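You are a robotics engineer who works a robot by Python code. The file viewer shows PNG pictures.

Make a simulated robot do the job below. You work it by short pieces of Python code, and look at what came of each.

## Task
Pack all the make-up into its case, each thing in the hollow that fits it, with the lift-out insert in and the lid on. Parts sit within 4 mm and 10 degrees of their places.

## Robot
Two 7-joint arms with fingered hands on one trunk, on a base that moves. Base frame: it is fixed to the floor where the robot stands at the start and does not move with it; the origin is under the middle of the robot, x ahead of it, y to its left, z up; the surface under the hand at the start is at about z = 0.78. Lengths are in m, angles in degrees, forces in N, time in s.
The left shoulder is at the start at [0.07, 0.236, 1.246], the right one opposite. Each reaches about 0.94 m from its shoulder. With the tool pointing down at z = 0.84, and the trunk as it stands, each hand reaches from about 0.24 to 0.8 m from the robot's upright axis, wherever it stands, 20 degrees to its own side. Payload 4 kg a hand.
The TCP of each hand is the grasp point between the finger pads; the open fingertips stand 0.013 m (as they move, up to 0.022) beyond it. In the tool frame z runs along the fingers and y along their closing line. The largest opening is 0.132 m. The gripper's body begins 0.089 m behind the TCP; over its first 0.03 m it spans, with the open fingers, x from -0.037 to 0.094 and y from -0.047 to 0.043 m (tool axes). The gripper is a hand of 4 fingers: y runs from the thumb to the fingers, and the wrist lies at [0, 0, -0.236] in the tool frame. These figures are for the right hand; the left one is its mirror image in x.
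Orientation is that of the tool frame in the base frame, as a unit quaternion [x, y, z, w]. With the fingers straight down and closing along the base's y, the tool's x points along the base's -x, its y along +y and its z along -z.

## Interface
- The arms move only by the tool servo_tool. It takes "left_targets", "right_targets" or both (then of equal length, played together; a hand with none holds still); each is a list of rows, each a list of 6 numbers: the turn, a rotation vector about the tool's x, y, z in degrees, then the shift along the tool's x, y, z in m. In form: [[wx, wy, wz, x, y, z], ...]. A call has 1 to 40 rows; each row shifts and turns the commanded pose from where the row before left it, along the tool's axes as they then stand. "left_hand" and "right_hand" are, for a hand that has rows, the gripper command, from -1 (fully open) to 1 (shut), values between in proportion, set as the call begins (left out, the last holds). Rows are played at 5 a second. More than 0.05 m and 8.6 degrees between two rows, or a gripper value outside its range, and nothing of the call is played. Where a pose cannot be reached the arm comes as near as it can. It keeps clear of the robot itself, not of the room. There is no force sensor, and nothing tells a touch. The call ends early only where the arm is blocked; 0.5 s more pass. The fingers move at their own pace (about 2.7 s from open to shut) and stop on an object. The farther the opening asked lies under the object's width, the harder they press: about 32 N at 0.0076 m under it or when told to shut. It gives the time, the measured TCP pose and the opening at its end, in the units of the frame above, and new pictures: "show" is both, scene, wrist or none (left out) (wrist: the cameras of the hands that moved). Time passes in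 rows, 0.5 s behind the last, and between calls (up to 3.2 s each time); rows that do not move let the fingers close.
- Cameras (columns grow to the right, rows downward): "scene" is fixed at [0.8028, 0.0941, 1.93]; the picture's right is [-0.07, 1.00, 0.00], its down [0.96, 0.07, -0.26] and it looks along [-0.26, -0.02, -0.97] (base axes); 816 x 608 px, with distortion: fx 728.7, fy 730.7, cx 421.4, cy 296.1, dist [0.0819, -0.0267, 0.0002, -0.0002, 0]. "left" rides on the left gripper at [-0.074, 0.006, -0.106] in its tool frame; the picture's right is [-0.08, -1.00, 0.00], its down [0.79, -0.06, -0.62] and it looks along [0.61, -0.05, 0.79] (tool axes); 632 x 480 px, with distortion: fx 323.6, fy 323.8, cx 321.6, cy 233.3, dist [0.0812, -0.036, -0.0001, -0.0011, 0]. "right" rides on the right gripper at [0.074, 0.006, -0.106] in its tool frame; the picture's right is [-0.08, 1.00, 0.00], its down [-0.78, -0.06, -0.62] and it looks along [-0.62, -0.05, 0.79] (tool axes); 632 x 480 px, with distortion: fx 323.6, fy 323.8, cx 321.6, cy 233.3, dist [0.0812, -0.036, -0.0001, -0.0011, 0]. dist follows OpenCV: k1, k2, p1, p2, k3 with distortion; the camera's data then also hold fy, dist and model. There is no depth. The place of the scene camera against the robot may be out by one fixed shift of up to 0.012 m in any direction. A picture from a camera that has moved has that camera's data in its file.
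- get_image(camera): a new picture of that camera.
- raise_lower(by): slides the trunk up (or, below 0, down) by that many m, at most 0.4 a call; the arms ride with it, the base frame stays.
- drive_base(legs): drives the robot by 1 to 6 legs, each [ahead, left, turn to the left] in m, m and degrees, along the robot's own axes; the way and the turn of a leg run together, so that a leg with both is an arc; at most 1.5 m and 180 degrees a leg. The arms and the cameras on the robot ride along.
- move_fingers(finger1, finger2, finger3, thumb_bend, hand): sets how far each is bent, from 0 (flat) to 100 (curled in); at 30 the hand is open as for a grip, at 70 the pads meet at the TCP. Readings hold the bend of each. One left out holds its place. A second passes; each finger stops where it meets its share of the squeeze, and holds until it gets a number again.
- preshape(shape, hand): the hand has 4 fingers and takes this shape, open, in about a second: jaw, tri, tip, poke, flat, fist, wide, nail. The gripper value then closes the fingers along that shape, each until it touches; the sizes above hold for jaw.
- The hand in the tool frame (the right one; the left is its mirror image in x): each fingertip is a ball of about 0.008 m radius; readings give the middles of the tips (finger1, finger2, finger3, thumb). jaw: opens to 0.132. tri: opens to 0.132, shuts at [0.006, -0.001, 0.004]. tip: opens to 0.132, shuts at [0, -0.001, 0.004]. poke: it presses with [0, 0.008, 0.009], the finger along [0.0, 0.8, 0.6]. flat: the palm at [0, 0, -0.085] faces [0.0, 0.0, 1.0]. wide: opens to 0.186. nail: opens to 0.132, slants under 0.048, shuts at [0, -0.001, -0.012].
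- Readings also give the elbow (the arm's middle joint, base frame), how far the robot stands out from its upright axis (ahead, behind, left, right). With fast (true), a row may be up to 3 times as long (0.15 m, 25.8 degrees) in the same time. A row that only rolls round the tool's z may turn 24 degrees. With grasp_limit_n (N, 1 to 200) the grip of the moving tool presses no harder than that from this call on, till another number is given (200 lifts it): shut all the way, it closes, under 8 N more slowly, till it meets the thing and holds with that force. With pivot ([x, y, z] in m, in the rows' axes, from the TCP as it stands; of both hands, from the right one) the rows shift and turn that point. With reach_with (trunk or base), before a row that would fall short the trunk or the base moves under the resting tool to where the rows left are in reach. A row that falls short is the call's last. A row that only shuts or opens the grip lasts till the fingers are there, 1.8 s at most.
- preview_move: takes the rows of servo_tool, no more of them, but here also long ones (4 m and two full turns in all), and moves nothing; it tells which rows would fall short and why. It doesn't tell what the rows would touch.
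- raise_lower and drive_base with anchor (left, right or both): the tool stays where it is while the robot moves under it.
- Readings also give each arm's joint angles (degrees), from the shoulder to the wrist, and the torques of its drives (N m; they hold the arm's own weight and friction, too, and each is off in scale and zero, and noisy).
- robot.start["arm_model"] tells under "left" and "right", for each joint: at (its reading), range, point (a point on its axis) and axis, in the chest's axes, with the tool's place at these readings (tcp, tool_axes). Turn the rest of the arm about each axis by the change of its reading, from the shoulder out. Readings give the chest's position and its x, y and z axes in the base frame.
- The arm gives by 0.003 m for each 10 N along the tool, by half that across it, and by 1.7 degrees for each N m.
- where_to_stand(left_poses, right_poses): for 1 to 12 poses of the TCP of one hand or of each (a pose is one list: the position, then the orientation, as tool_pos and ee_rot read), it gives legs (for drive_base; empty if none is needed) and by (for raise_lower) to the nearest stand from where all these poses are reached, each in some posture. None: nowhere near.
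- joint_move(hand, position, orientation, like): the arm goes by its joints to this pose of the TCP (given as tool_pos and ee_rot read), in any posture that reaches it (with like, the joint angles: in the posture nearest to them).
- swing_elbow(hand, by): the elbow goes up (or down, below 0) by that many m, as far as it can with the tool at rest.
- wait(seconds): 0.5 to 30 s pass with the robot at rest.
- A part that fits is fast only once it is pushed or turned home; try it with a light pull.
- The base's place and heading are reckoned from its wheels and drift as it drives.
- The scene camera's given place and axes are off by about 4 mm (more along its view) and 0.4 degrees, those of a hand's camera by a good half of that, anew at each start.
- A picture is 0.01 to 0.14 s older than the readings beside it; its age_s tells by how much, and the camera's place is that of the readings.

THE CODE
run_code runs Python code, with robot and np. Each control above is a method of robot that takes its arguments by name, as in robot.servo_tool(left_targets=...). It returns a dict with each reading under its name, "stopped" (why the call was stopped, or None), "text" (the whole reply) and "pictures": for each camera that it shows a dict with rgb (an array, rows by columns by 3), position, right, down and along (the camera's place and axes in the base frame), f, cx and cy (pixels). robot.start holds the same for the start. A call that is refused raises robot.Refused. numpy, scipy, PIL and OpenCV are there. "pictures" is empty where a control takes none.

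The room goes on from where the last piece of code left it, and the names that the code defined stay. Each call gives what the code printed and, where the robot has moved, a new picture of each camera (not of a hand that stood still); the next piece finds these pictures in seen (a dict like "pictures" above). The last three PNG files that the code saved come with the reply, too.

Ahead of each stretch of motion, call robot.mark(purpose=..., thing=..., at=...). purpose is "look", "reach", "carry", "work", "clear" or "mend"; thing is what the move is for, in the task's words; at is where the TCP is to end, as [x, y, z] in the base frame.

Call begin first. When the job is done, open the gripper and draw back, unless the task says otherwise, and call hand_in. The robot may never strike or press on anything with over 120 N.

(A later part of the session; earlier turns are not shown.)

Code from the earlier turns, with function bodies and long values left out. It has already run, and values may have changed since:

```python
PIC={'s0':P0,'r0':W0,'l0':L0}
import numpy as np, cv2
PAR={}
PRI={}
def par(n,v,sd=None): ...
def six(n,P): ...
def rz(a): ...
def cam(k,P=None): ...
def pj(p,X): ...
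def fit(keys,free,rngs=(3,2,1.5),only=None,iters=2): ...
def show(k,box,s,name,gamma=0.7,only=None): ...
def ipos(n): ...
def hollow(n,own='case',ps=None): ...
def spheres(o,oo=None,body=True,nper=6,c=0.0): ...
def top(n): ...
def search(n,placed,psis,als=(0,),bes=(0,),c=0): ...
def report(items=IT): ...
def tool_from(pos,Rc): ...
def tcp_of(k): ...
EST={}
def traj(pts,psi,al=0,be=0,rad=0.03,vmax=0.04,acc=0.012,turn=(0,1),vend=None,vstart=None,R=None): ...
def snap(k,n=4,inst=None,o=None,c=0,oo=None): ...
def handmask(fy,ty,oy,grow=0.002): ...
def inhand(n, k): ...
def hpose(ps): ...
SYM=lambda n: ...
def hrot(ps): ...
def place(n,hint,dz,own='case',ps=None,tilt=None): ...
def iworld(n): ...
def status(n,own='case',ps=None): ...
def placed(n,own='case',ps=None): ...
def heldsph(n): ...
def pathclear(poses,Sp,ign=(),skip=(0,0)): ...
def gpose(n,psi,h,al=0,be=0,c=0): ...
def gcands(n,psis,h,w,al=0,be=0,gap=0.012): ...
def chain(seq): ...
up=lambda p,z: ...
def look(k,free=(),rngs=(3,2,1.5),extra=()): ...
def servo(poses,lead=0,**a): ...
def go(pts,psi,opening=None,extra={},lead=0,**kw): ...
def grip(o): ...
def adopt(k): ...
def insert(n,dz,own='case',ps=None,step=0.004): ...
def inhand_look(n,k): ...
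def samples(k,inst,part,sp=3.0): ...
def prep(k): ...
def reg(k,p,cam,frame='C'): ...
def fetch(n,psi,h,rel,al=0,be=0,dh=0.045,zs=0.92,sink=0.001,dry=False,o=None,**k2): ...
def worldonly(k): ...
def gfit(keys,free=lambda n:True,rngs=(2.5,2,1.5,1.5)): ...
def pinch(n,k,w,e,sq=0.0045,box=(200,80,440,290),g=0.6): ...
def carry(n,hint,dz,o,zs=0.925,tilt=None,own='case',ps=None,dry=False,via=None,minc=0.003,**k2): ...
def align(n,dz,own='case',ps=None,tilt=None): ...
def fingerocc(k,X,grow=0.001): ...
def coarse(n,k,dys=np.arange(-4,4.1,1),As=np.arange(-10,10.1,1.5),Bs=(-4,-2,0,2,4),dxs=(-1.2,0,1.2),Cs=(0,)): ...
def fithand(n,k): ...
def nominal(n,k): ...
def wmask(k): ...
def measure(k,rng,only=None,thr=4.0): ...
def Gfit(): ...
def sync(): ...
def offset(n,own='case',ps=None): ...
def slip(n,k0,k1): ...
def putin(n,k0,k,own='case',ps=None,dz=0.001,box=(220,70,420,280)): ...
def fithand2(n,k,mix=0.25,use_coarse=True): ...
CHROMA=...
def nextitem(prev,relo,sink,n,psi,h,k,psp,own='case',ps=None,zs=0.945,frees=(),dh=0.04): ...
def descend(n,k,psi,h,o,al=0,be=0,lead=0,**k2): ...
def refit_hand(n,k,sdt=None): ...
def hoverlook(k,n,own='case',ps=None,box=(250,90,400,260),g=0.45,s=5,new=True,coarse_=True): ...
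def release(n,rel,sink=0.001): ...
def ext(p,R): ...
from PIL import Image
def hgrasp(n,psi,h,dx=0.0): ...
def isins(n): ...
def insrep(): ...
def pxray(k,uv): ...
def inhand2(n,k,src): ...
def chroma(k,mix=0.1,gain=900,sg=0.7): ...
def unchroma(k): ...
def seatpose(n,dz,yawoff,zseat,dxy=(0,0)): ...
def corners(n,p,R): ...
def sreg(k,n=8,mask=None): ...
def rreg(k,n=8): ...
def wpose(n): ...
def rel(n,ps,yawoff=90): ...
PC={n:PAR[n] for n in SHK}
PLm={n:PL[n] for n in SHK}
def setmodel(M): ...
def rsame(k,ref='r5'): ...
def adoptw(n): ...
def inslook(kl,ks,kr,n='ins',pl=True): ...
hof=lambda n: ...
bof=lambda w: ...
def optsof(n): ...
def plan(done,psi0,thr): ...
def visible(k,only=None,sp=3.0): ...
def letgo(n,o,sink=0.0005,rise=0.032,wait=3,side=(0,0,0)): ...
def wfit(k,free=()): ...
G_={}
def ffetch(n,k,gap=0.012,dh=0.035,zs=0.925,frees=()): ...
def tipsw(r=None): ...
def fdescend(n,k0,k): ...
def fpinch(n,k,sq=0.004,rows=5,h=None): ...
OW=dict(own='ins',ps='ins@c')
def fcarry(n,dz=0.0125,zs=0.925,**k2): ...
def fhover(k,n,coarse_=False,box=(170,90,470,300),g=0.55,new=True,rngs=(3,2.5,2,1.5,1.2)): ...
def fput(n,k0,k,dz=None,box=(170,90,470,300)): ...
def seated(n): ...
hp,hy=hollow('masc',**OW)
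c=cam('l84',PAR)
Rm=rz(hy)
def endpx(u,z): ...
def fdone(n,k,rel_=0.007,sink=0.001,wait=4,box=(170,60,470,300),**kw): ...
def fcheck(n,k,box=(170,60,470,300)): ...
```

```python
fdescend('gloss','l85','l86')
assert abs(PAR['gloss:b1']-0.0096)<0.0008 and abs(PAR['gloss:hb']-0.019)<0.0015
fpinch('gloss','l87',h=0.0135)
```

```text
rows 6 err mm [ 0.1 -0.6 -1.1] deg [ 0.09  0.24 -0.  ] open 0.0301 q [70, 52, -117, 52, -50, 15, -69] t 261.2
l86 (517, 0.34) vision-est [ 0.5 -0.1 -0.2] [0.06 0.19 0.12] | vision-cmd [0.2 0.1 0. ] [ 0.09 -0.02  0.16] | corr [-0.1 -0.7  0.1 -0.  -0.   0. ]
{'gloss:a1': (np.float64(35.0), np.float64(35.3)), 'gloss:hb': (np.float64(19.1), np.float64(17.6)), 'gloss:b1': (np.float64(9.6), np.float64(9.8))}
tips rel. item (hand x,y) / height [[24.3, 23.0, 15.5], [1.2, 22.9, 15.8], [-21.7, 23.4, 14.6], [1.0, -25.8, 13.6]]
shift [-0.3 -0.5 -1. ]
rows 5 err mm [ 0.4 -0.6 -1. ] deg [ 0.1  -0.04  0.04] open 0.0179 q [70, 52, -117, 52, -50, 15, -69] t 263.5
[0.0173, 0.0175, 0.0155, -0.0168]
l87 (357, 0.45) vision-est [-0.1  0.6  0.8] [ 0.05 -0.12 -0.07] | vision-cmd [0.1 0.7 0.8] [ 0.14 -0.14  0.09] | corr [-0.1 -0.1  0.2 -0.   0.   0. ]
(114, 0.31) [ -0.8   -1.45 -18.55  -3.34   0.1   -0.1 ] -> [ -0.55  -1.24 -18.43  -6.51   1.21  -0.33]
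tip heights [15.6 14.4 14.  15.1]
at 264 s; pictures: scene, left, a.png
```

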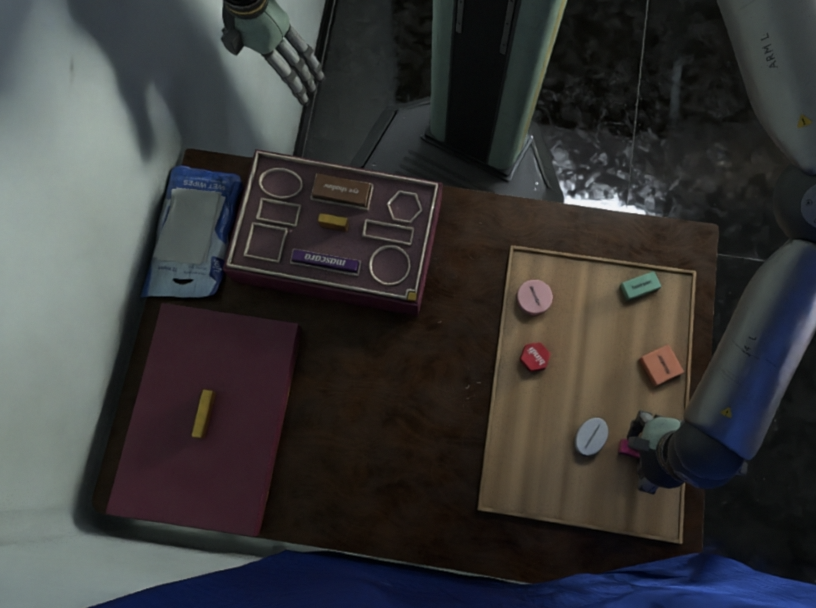

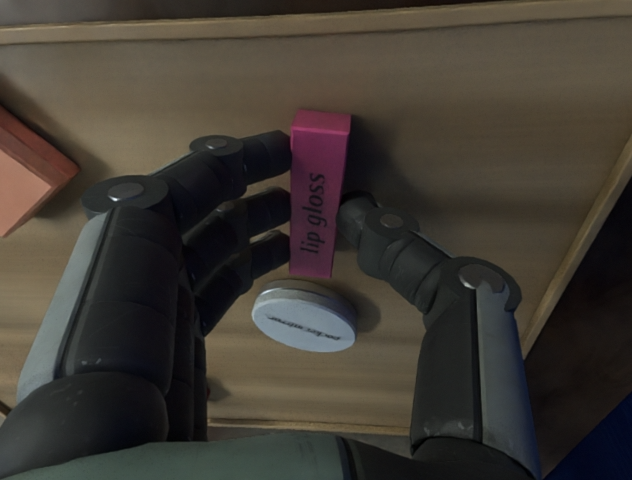

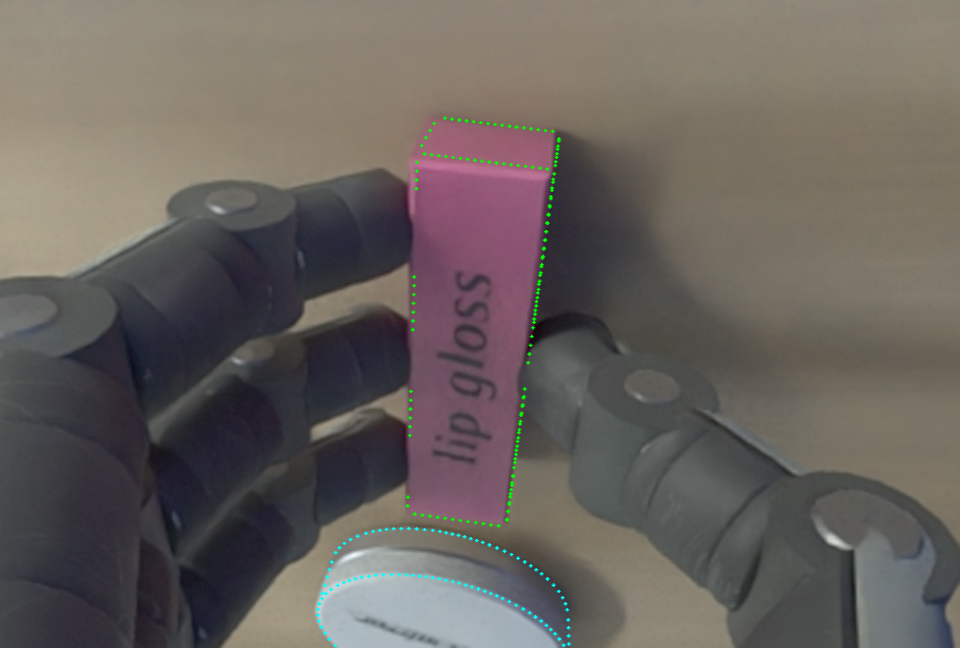

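```python
PAR['gloss:hb']=0.0190;PAR['gloss:b1']=0.0097;PAR['gloss:a1']=0.0350
PRI['gloss@h.b']=(0.1,0.7);fithand2('gloss','l87',0.25,False)
PAR['gloss@h.a']=-5
fcarry('gloss');fhover('l88','gloss',box=(220,60,420,300))
```

```text
(119, 0.23) [ -0.09  -1.37 -18.53  -6.53   0.01  -0.25]
psi 83.2 hand 28 29 38 50 50 50 50 50 50 50 50 50 50 50 50 49 49 36 21 15 11 ins/Hpowder:3 | item 23 23 28 49 50 50 50 50 50 50 50 50 50 49 44 44 41 31 16 10 6 ins/Hgloss:9
rows 21 err mm [ 1.5 -0.6 -1.4] deg [-0.07  0.12 -0.29] open 0.0183 q [77, 20, -111, 104, -67, -14, 10] t 268.6
l88 (1047, 0.45) vision-est [ 0.4  0.2 -0.6] [ 0.04  0.07 -0.23] | vision-cmd [-1.1  1.9 -0.3] [-0.06 -0.07 -0.47] | corr [-0.5 -0.6  0.2 -0.   0.  -0. ]
(76, 0.27) [  0.33  -1.2  -18.33  -5.87   0.56  -0.45]
(105, 0.32) [ -0.27  -1.23 -18.66  -6.11   0.02   0.54]
gloss bottom - hollow mm [ 0.23  0.1  11.76] yaw err 0.55 tilt [-1.   0.1]
at 269 s; pictures: scene, left, a.png
```

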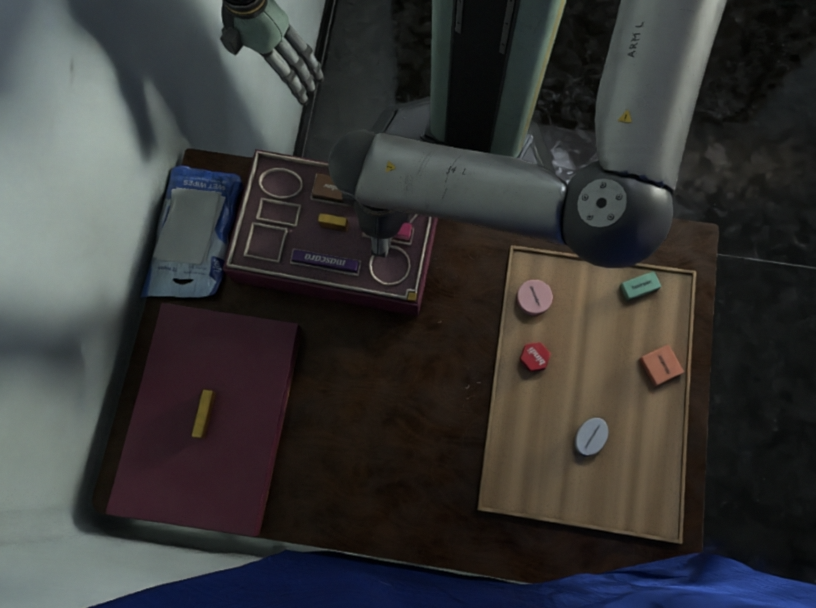

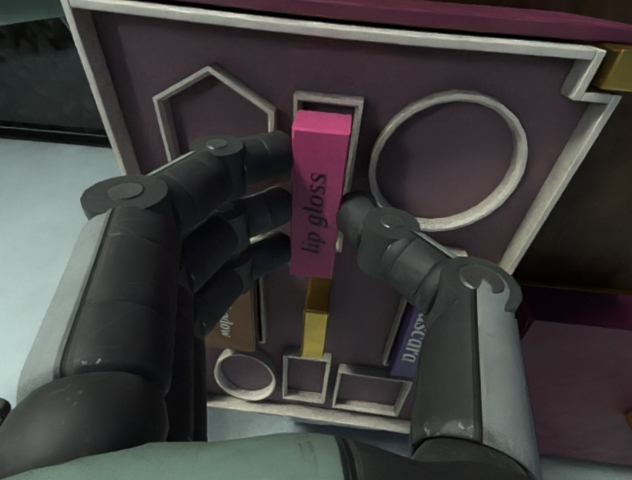

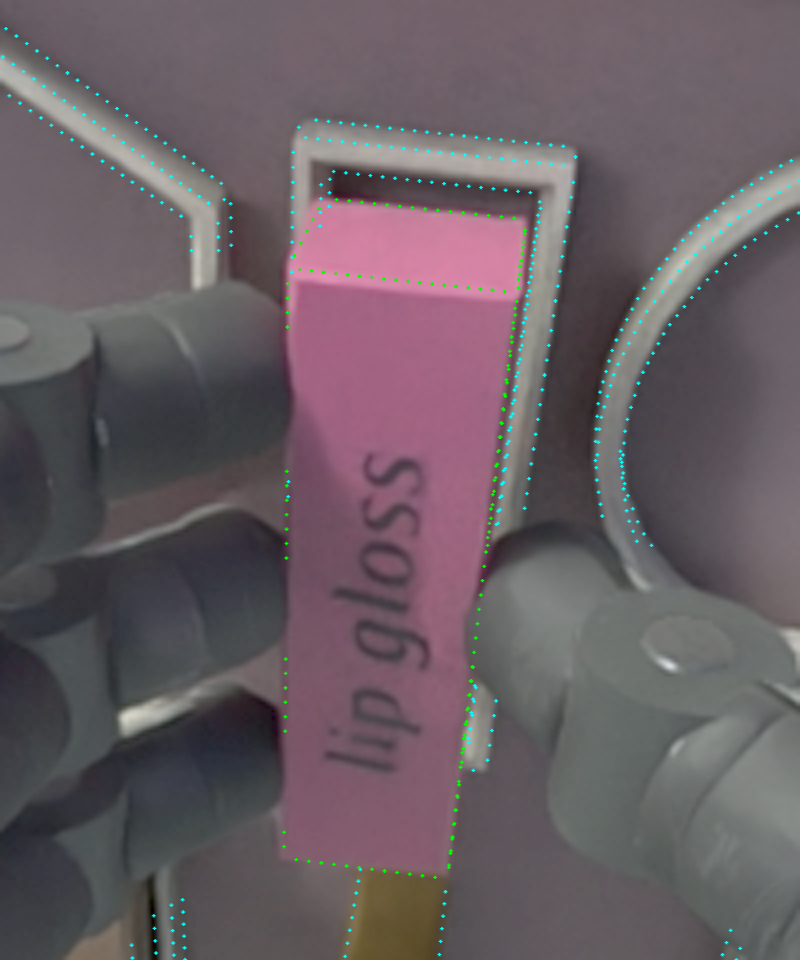

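```python
s_=fput('gloss','l88','l89',dz=0.001,box=(220,60,420,300));Image.open('b.png').save('a.png')
if s_<1.5 and offset('gloss',**OW)[2]<0.004:fdone('gloss','l90',box=(220,40,420,280))
```

```text
tips above bottom [15.5 16.1 14.6 14.7] dz 1.0
rows 6 err mm [ 0.  -0.1 -0.6] deg [-0.1   0.05  0.5 ] open 0.0183 q [76, 20, -112, 103, -66, -14, 9] t 270.1
l89 (1077, 0.47) vision-est [ 0.3  0.6 -0.1] [0.03 0.06 0.54] | vision-cmd [-0.8  2.5 -0.4] [-0.02 -0.01  0.07] | corr [ 0.6 -0.9  0.  -0.  -0.   0. ]
gloss bottom - hollow mm [0.31 0.62 0.93] yaw err 0.54 tilt [-1.   0.1]
slip px [0.7 0. ] ncc 0.52
rows 8 err mm [ 0.1 -0.9 -1.3] deg [-0.22 -0.09 -0.04] open 0.0265 q [78, 21, -110, 107, -69, -12, 12] t 272.9
[0.0209, 0.02, 0.0209, -0.0224]
l90 (1254, 0.44) vision-est [-1.6 -0.1 -0.2] [-0.09 -0.01  0.11] | vision-cmd [-2.4  2.4 -0.6] [-0.11 -0.02  0.19] | corr [-1.7 -1.2 -0.2 -0.  -0.   0.1]
gloss seated (52, 0.4) rel. hollow mm [ 0.4 -0.1 -0. ] tilt [0. 0.] yaw 0.5
gloss free (59, 0.22) rel. hollow mm [ 0.4 -0.5 -0.5] tilt [0.3 0.1] yaw -0.1
at 273 s; pictures: scene, left, a.png, b.png
```

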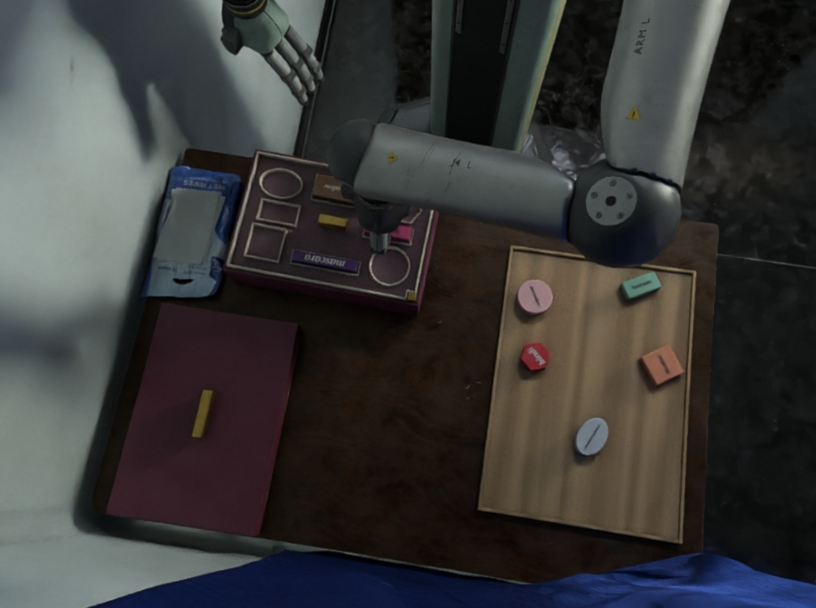

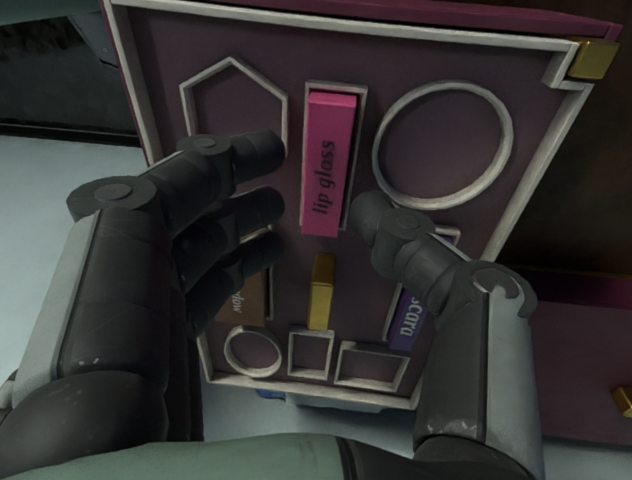

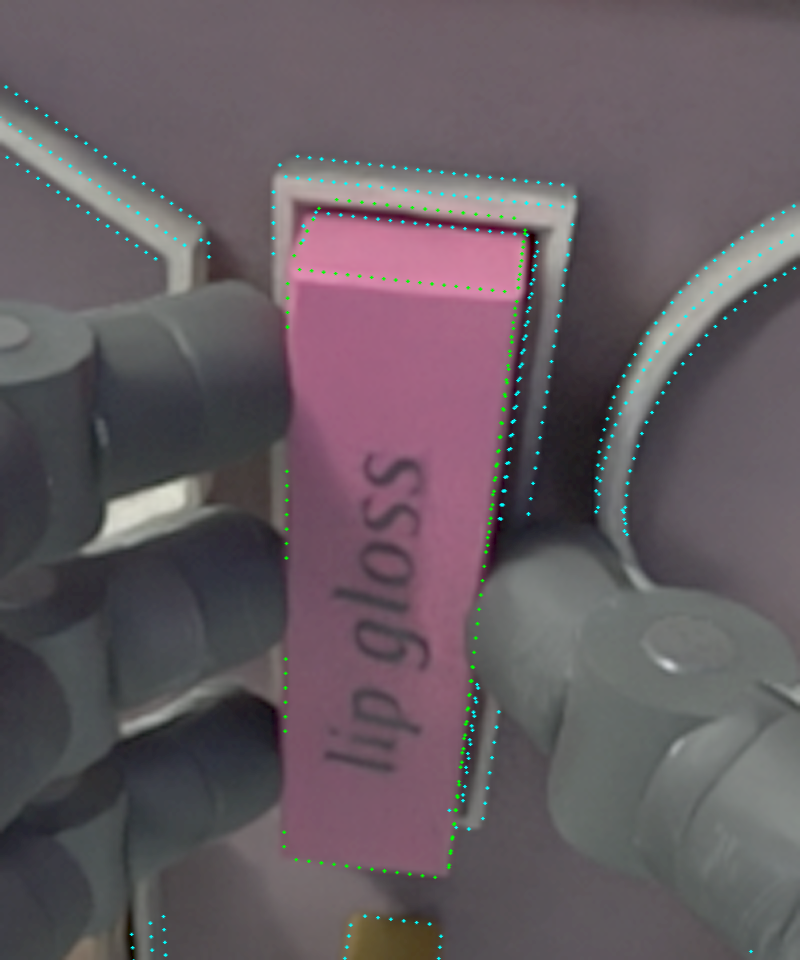

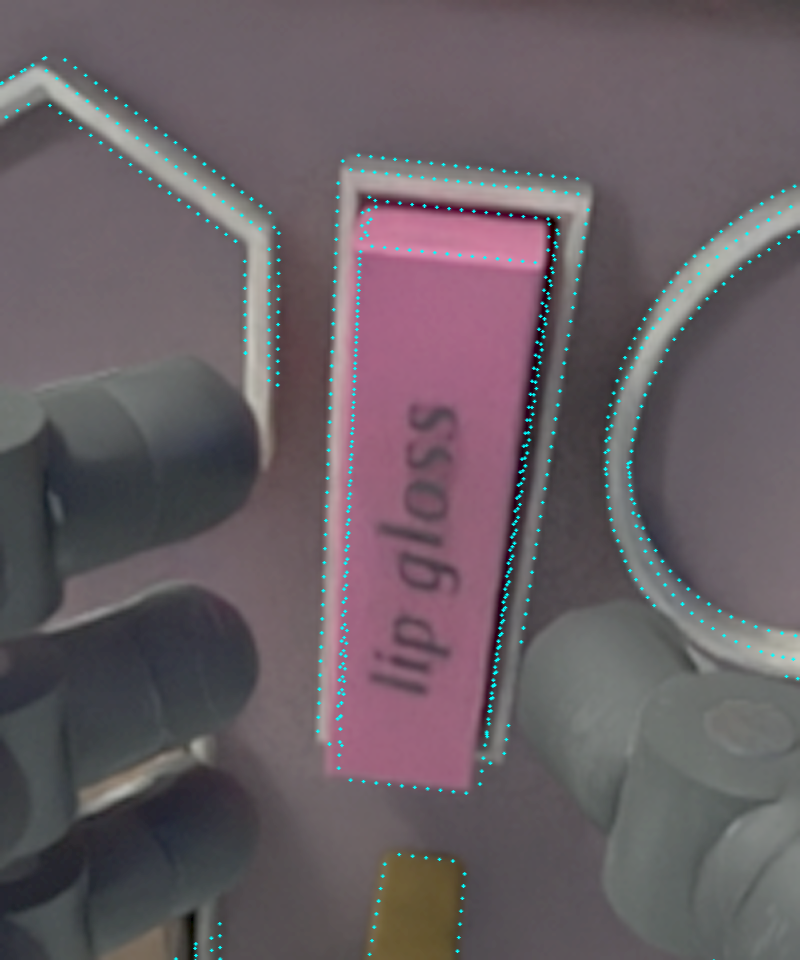

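```python
ffetch('bindi','l91')
```

```text
30 36 40 38 38 45 50 50 50 50 48 35 29 25 bindi/body:3 | 22.7 bindi/body:3
rows 14 err mm [-0.3  0.1  0.5] deg [-0.24 -0.22 -0.08] open 0.0529 q [76, 56, -116, 97, -53, -10, -14] t 276.6
l91 (406, 0.27) vision-est [ 0.6 -0.2  1. ] [-0.13 -0.23 -0.02] | vision-cmd [0.2 0.7 1.3] [-0.22 -0.38 -0.26] | corr [ 0.7 -1.7 -0.3 -0.  -0.  -0. ]
[0.5901 0.2461 0.7885] -17.3 was [0.5902 0.246  0.7885] -17.0
at 277 s; pictures: scene, left, a.png
```

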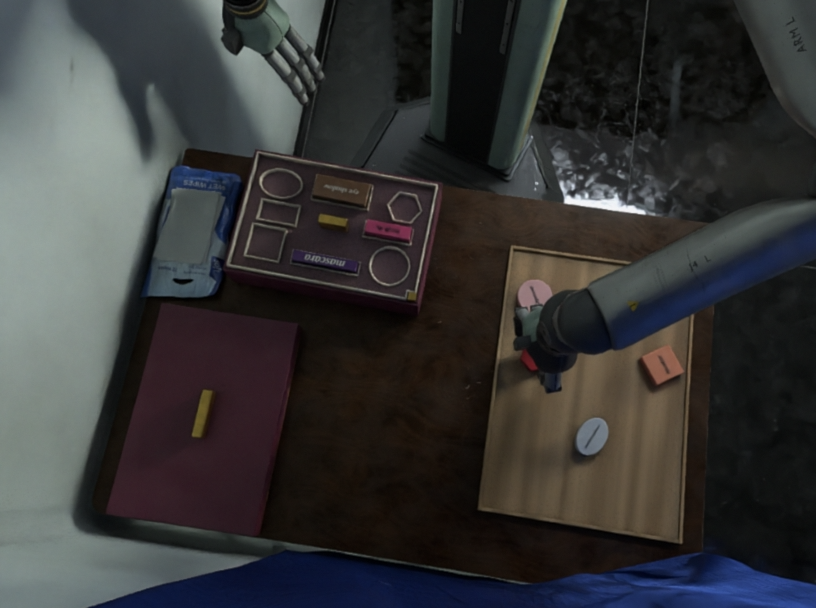

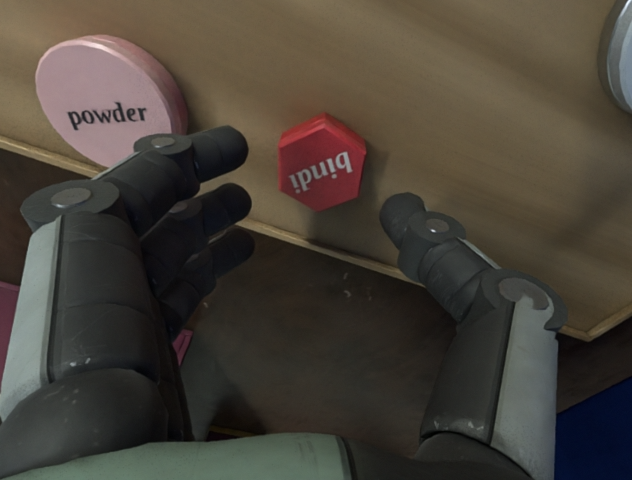

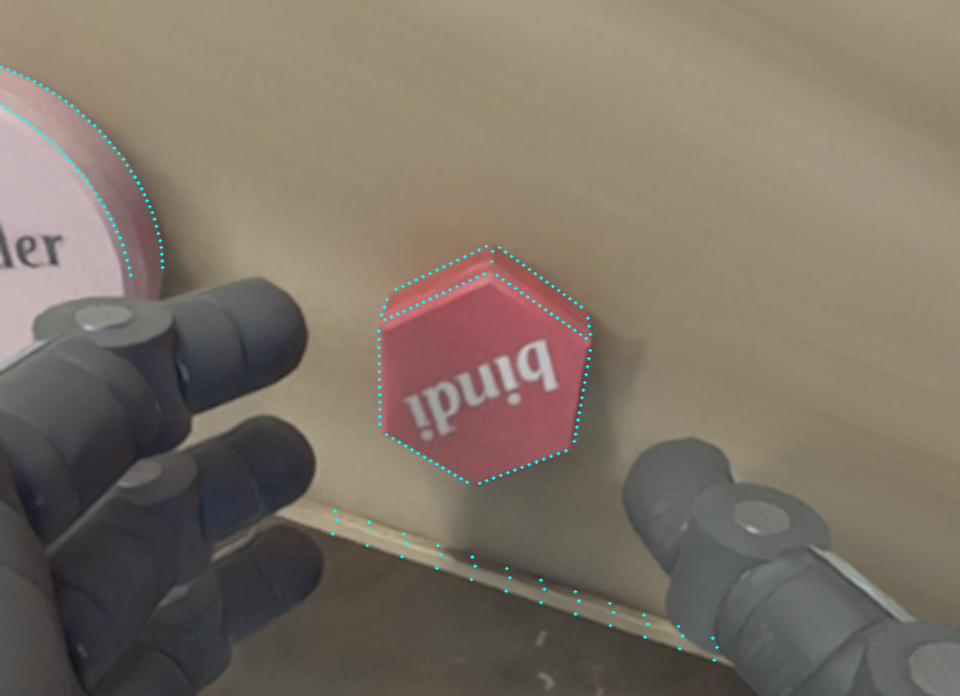

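```python
def fdescend(n,k0,k):
    g=G_[n];pg,Rg=gpose(n,g['psi'],g['h']+0.0005,0,g['be'])
    r=go([up(pg,EST['p'][2]-0.010),pg],g['psi'],be=g['be'],rad=0.007,acc=0.007,vend=(0.005,0.004))
    look(k,[n+'@t.']);old={m:PAR[m] for m in PAR if m.startswith(n+':')};po={m:PAR[m] for m in PAR if m.startswith(n+'@t.')}
    ks=[q for q in PIC if (n,n+'@t') in PIC[q].get('inst',[]) and PIC[q]['cam']=='left' and sum(len(v[4]) for v in visible(q,[n+'@t']))>40]
    q=fit(ks,lambda m:m.startswith(n+':') or m.startswith(n+'@t.'),rngs=(2,1.5,1.2),only=[n+'@t']);print(len(ks),'pics',{m:(round(float(v)*1e3,1),round(float(PAR[m])*1e3,1)) for m,v in old.items()})
    fit([k],lambda m:m.startswith(n+'@t.'),rngs=(2,1.5,1.2),only=[n+'@t'])
    W=tipsw();print('tips rel. item (hand x,y) / height',(np.c_[((W-ipos(n))@rz(g['psi']))[:,:2],W[:,2]-PAR['ZT']]*1e3).round(1).tolist());show(k,(120,40,520,330),2.4,'b.png',0.6)
fdescend('bindi','l91','l92')
assert abs(PAR['bindi:a1']-0.0208)<0.0008 and abs(PAR['bindi:hb']-0.0155)<0.0015
fpinch('bindi','l93',h=0.0112)
```

```text
rows 6 err mm [-1.  -0.8 -2.2] deg [0.12 0.23 0.26] open 0.0529 q [71, 52, -118, 91, -48, -10, -15] t 278.3
l92 (232, 0.36) vision-est [-0.5 -0.5 -1.3] [0.18 0.12 0.15] | vision-cmd [-0.1  0.1  0. ] [-0.04 -0.26 -0.11] | corr [ 0.1  0.9 -0.7  0.  -0.  -0. ]
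16 pics {'bindi:a1': (20.8, 20.7), 'bindi:hb': (15.7, 15.9)}
tips rel. item (hand x,y) / height [[21.7, 35.1, 12.2], [-1.0, 35.1, 11.2], [-24.6, 35.0, 12.3], [-0.8, -35.4, 10.5]]
shift [-0.   0.6  0.3]
rows 5 err mm [-0.1  0.6 -1. ] deg [ 0.03  0.03 -0.05] open 0.038 q [71, 53, -118, 91, -48, -10, -15] t 280.4
[0.0271, 0.0271, 0.027, -0.0296]
l93 (173, 0.22) vision-est [-0.5  0.4  0. ] [-0.   -0.06  0.11] | vision-cmd [-0.6  0.5  0.1] [-0.04 -0.32 -0.  ] | corr [ 0.6 -0.6  0.8 -0.  -0.  -0. ]
(106, 0.27) [  -0.3    -1.33  -15.74   -2.01    0.18 -119.8 ] -> [  -0.46   -0.53  -15.38   -1.11    1.18 -120.57]
tip heights [11.6 11.7 11.9 11. ]
at 280 s; pictures: scene, left, b.png, a.png
```

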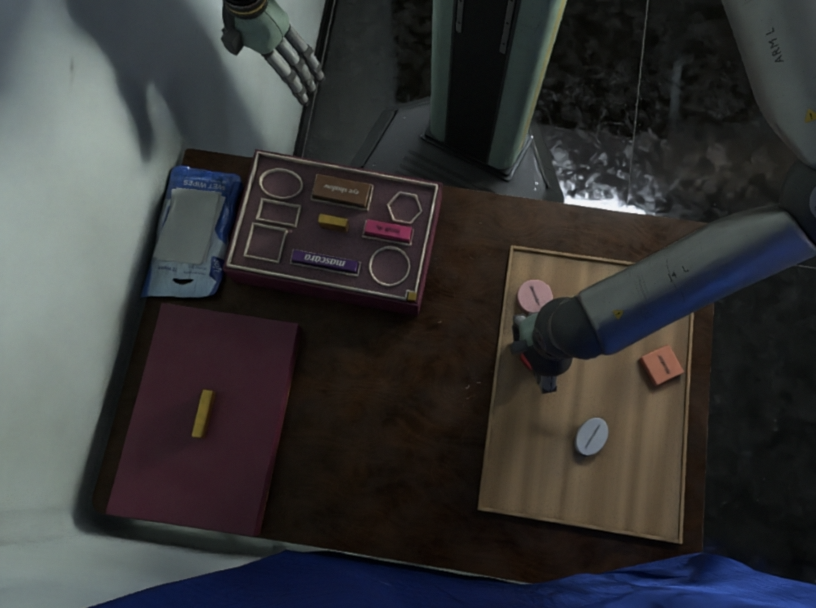

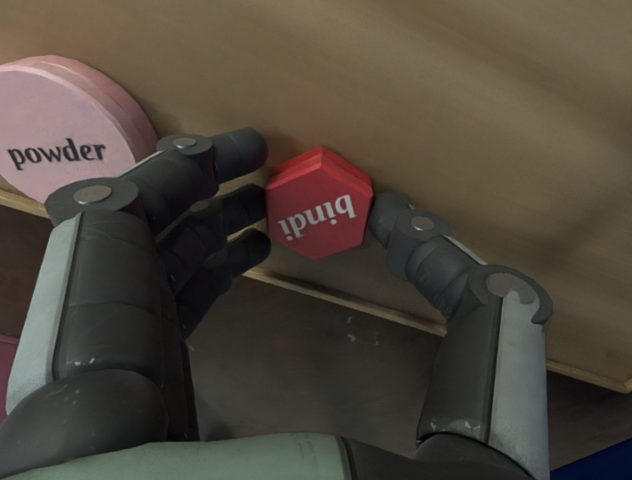

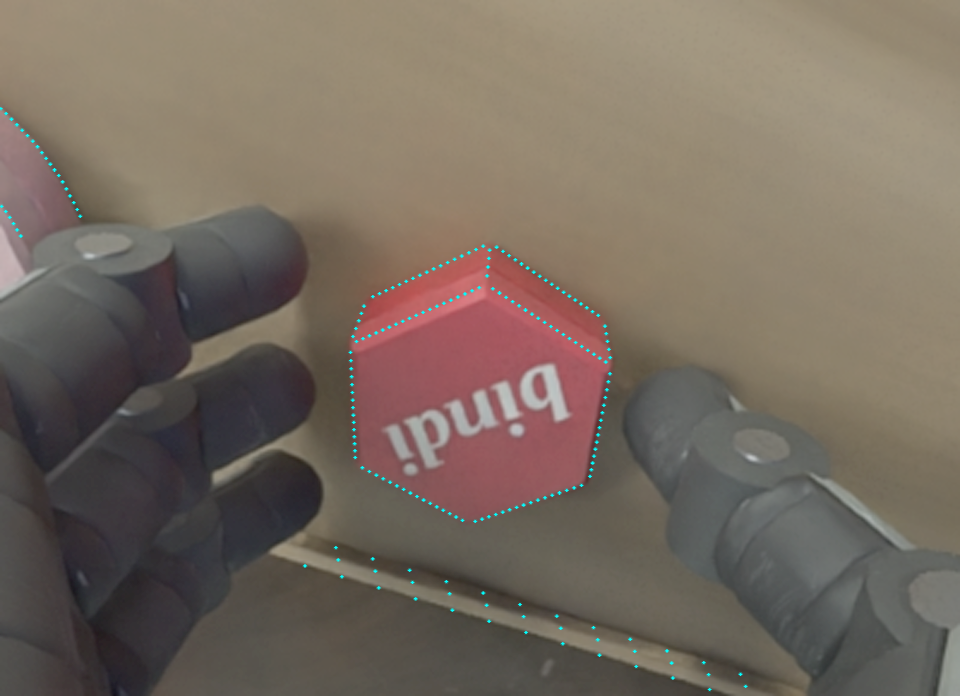

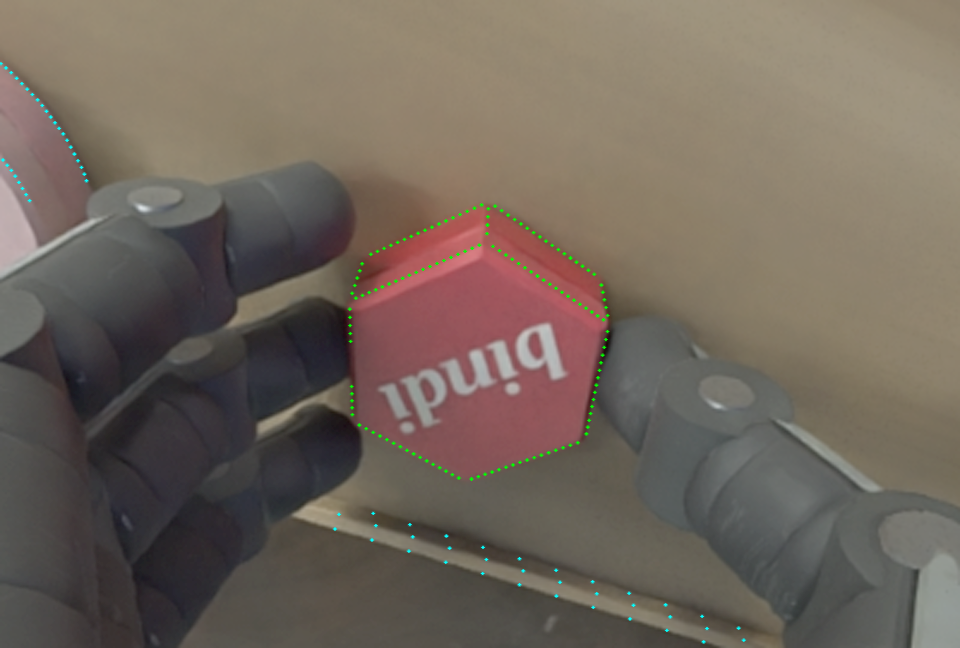

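```python
PAR['bindi@h.b']=0.4;PAR['bindi@h.a']=-1.6
fcarry('bindi');fhover('l94','bindi',box=(200,80,440,300))
```

```text
psi 143.5 hand 19 23 36 50 50 50 50 50 50 45 41 40 29 17 12 9 ins/rim:0 | item 32 33 41 50 50 50 50 50 50 48 38 34 24 16 10 6 ins/Hbindi:9
rows 16 err mm [-0.9 -0.2 -1.5] deg [ 0.1  -0.12 -0.18] open 0.038 q [73, 20, -113, 114, -68, -25, 80] t 284.6
l94 (441, 0.43) vision-est [-1.1  0.  -1.3] [ 0.11 -0.17 -0.11] | vision-cmd [-2.5  1.9 -1.3] [ 0.01 -0.32 -0.34] | corr [ 0.4 -1.7 -0.2 -0.1 -0.   0. ]
(61, 0.23) [   0.36    0.2   -15.59   -0.32   -0.28 -120.36]
(94, 0.18) [  -0.76    0.29  -15.37    0.44    1.25 -120.12]
bindi bottom - hollow mm [-1.34 -0.78 11.23] yaw err 0.34 tilt [0.4 2. ]
at 285 s; pictures: scene, left, a.png
```

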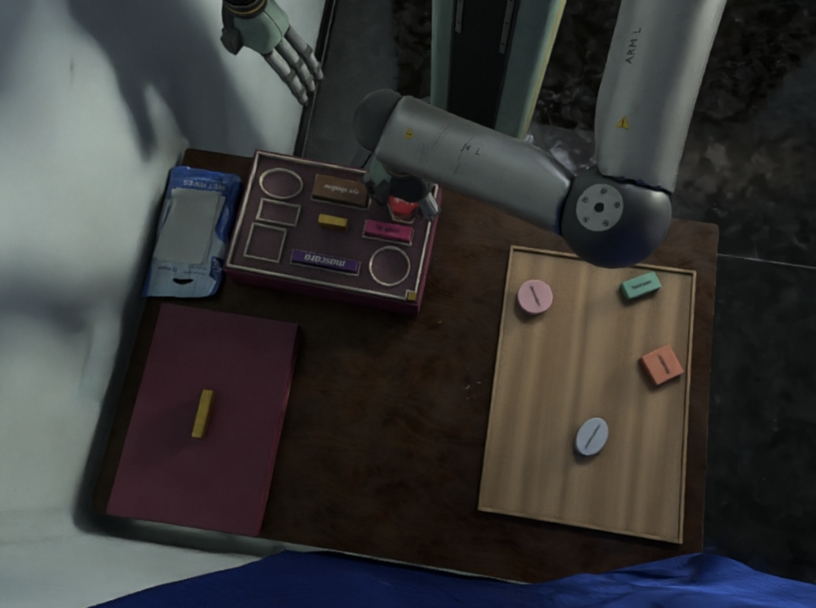

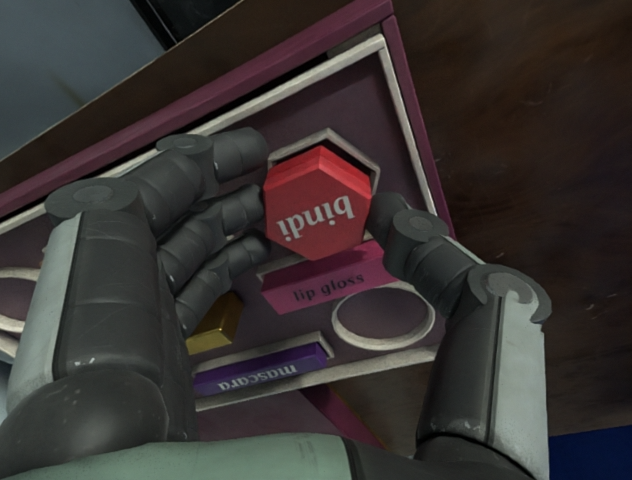

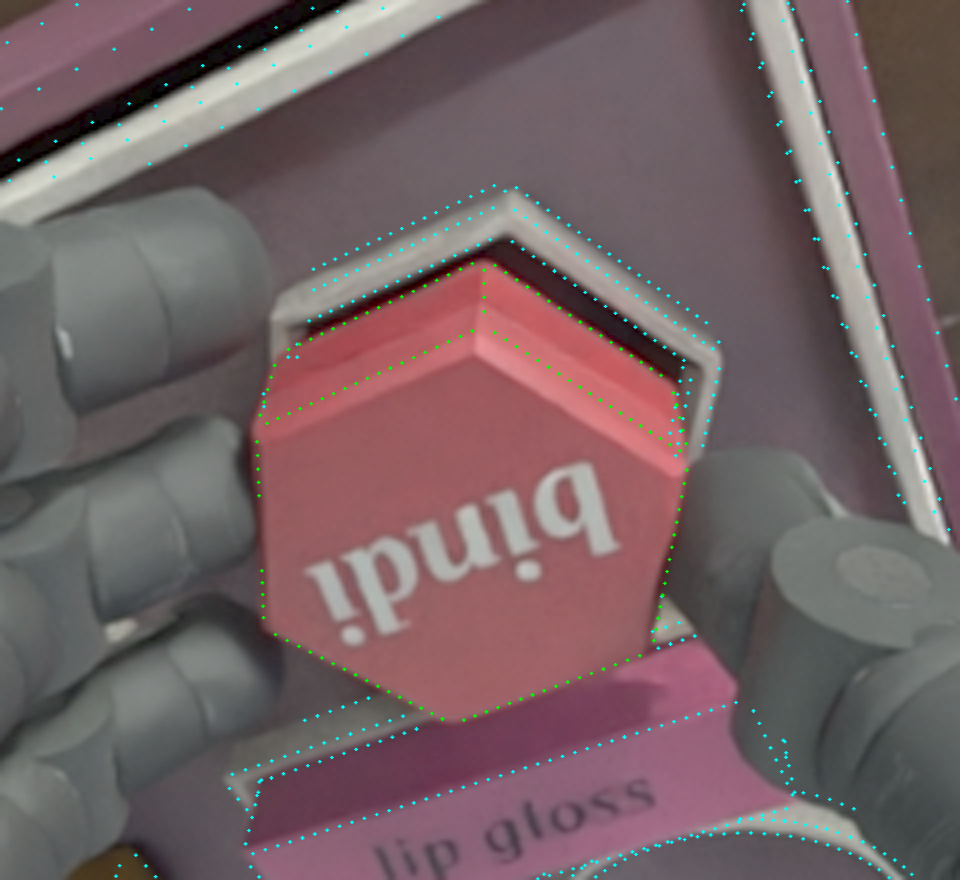

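```python
align('bindi',0.0088,tilt=(-0.3,0.6),**OW)
def fhover2(k,n,box=(200,80,440,300)):
    snap(k);wfit(k);h=n+'@h';wmask(k);print(fit([k],lambda m:m.startswith(h),rngs=(1.5,1.2),only=[h])[1:],hpose(h));status(n,**OW);show(k,box,4,'a.png',0.55)
fhover2('l95','bindi')
o=offset('bindi',**OW)
if np.hypot(*o[:2])<0.0011:fput('bindi','l95','l96',box=(200,80,440,300))
```

```text
rows 2 err mm [ 0.2 -0.8  0.8] deg [-0.16  0.32  0.16] open 0.038 q [73, 20, -113, 113, -69, -25, 80] t 285.6
l95 (437, 0.3) vision-est [ 1.3  0.1 -0.6] [-0.16  0.19  0.39] | vision-cmd [-1.2  2.  -1.8] [-0.15 -0.13  0.05] | corr [ 0.1 -0.9  0.4 -0.   0.   0. ]
(103, 0.26) [  -0.76    0.27  -15.33    0.2     1.23 -120.12]
bindi bottom - hollow mm [1.25 0.05 8.29] yaw err 0.4 tilt [-0.   0.9]
at 286 s; pictures: scene, a.png
```

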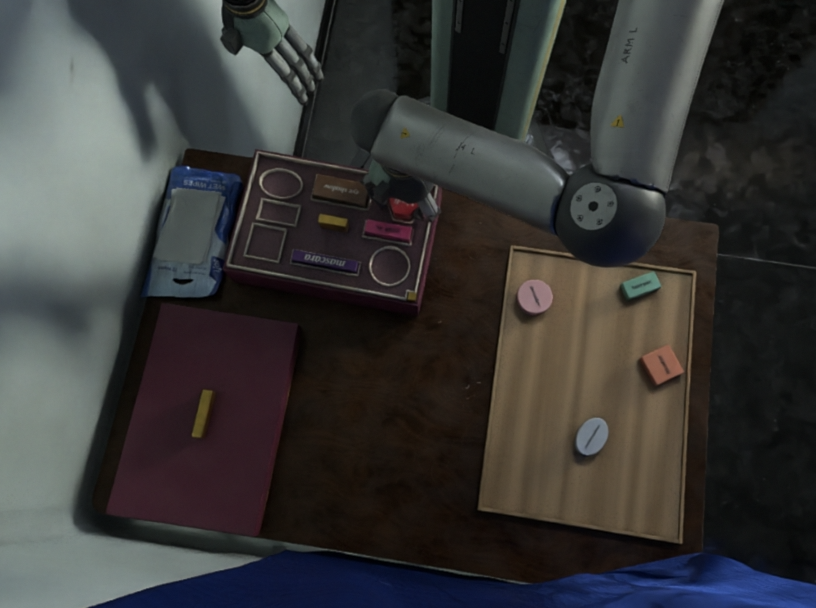

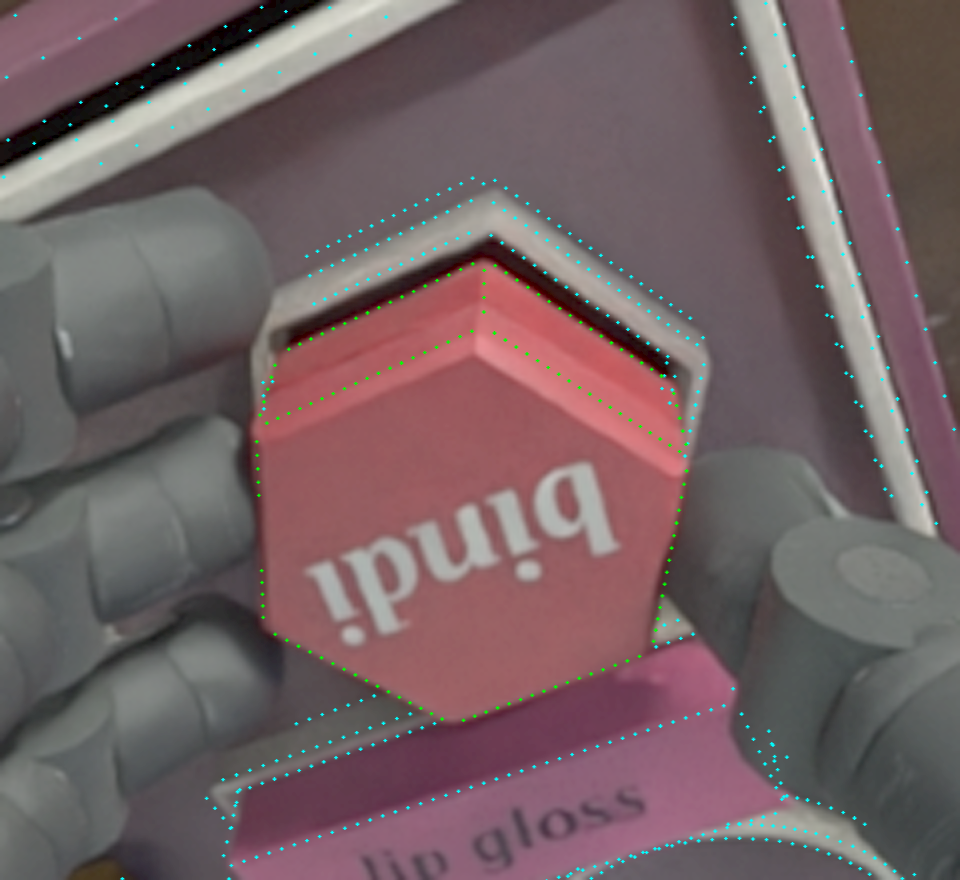

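```python
def wfit(k,free=()):
    chroma(k);setmodel(PC);q=fit([k],lambda m:m.startswith(k+'.'),rngs=(5,4,3,2,1.5),only=['ins@c']);unchroma(k);setmodel(PLm);a=six(k,PAR).copy()
    q2=fit([k],lambda m:m.startswith(k+'.'),rngs=(2,1.5,1.2),only=['ins@c']);print(k,q[1:],q2[1:],'lum-chroma',((six(k,PAR)-a)[:3]*1e3).round(1),end=' ');adopt(k)
wfit('l95');status('bindi',**OW);show('l95',(200,20,480,300),4,'a.png',0.55)
```

```text
l95 (448, 0.34) (398, 0.36) lum-chroma [-0.3  0.2 -0.5] vision-est [ 0.9 -0.2  0.1] [-0.17  0.19  0.38] | vision-cmd [-1.6  1.7 -1.2] [-0.16 -0.13  0.04] | corr [-0.3 -0.7 -0.2 -0.   0.  -0. ]
bindi bottom - hollow mm [ 0.88 -0.2   8.93] yaw err 0.38 tilt [-0.   0.9]
at 286 s; pictures: a.png
```

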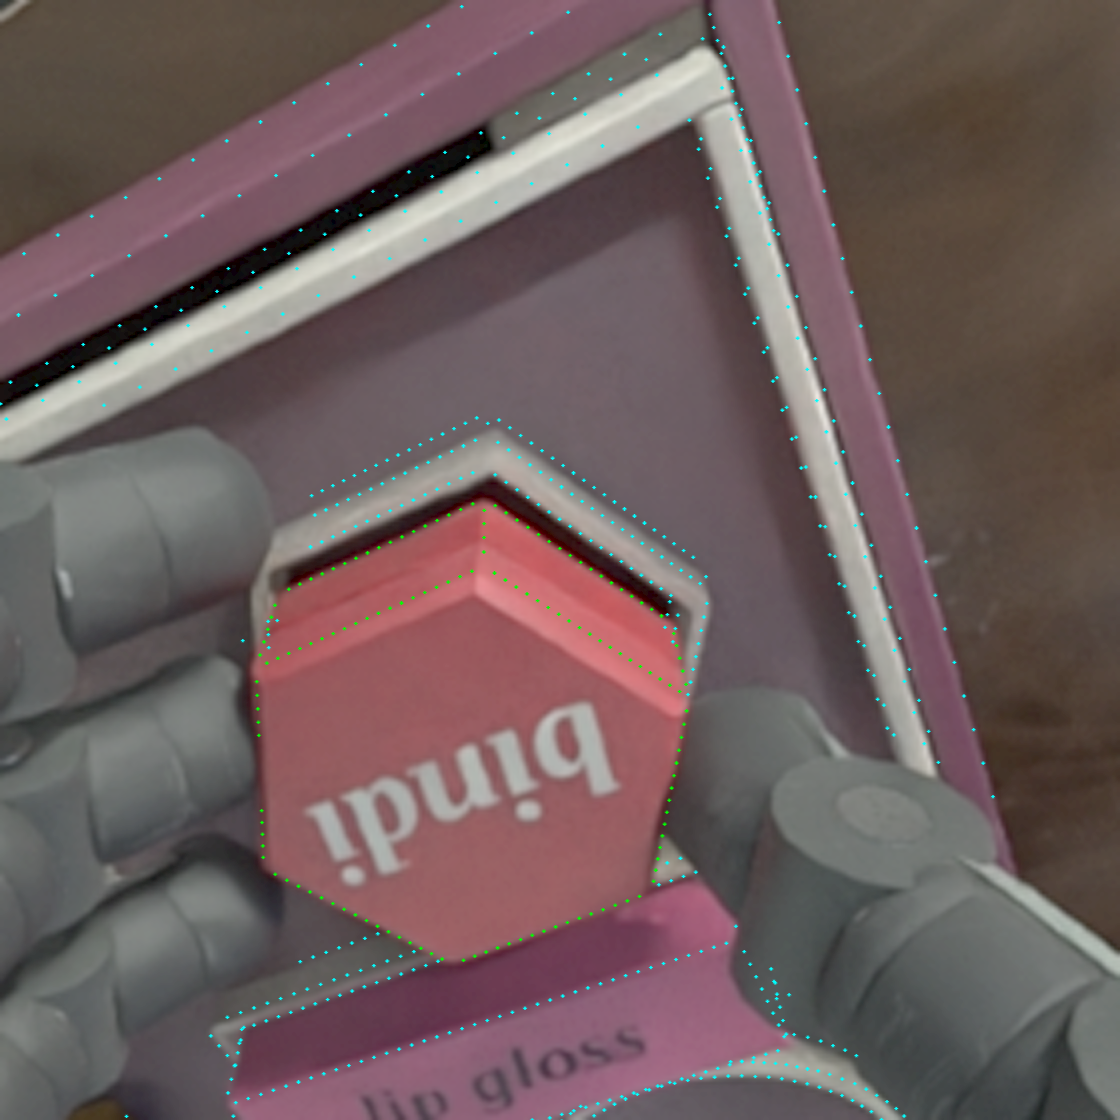

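```python
def soften(n,f=0.4):
    o=offset(n,**OW);EST['p']=EST['p']-f*np.r_[o[:2],0]
soften('bindi');s_=fput('bindi','l95','l96',dz=0.0028,box=(200,80,440,300))
```

```text
tips above bottom [10.7 10.6 10.5 11.5] dz 2.8
rows 5 err mm [1.1 0.1 0.8] deg [ 0.12  0.09 -0.2 ] open 0.038 q [73, 20, -113, 112, -68, -25, 79] t 287.1
l96 (424, 0.47) (521, 0.46) lum-chroma [-0.6  0.3  0.2] vision-est [0.5 0.4 1.2] [ 0.08 -0.02 -0.06] | vision-cmd [-1.4  2.2  0. ] [-0.08 -0.15 -0.01] | corr [-0.  -0.8  0.1 -0.  -0.   0. ]
bindi bottom - hollow mm [0.5  0.44 3.99] yaw err -0.05 tilt [-0.   0.9]
slip px [-0.3  1.3] ncc 0.52
at 287 s; pictures: scene, left, b.png
```

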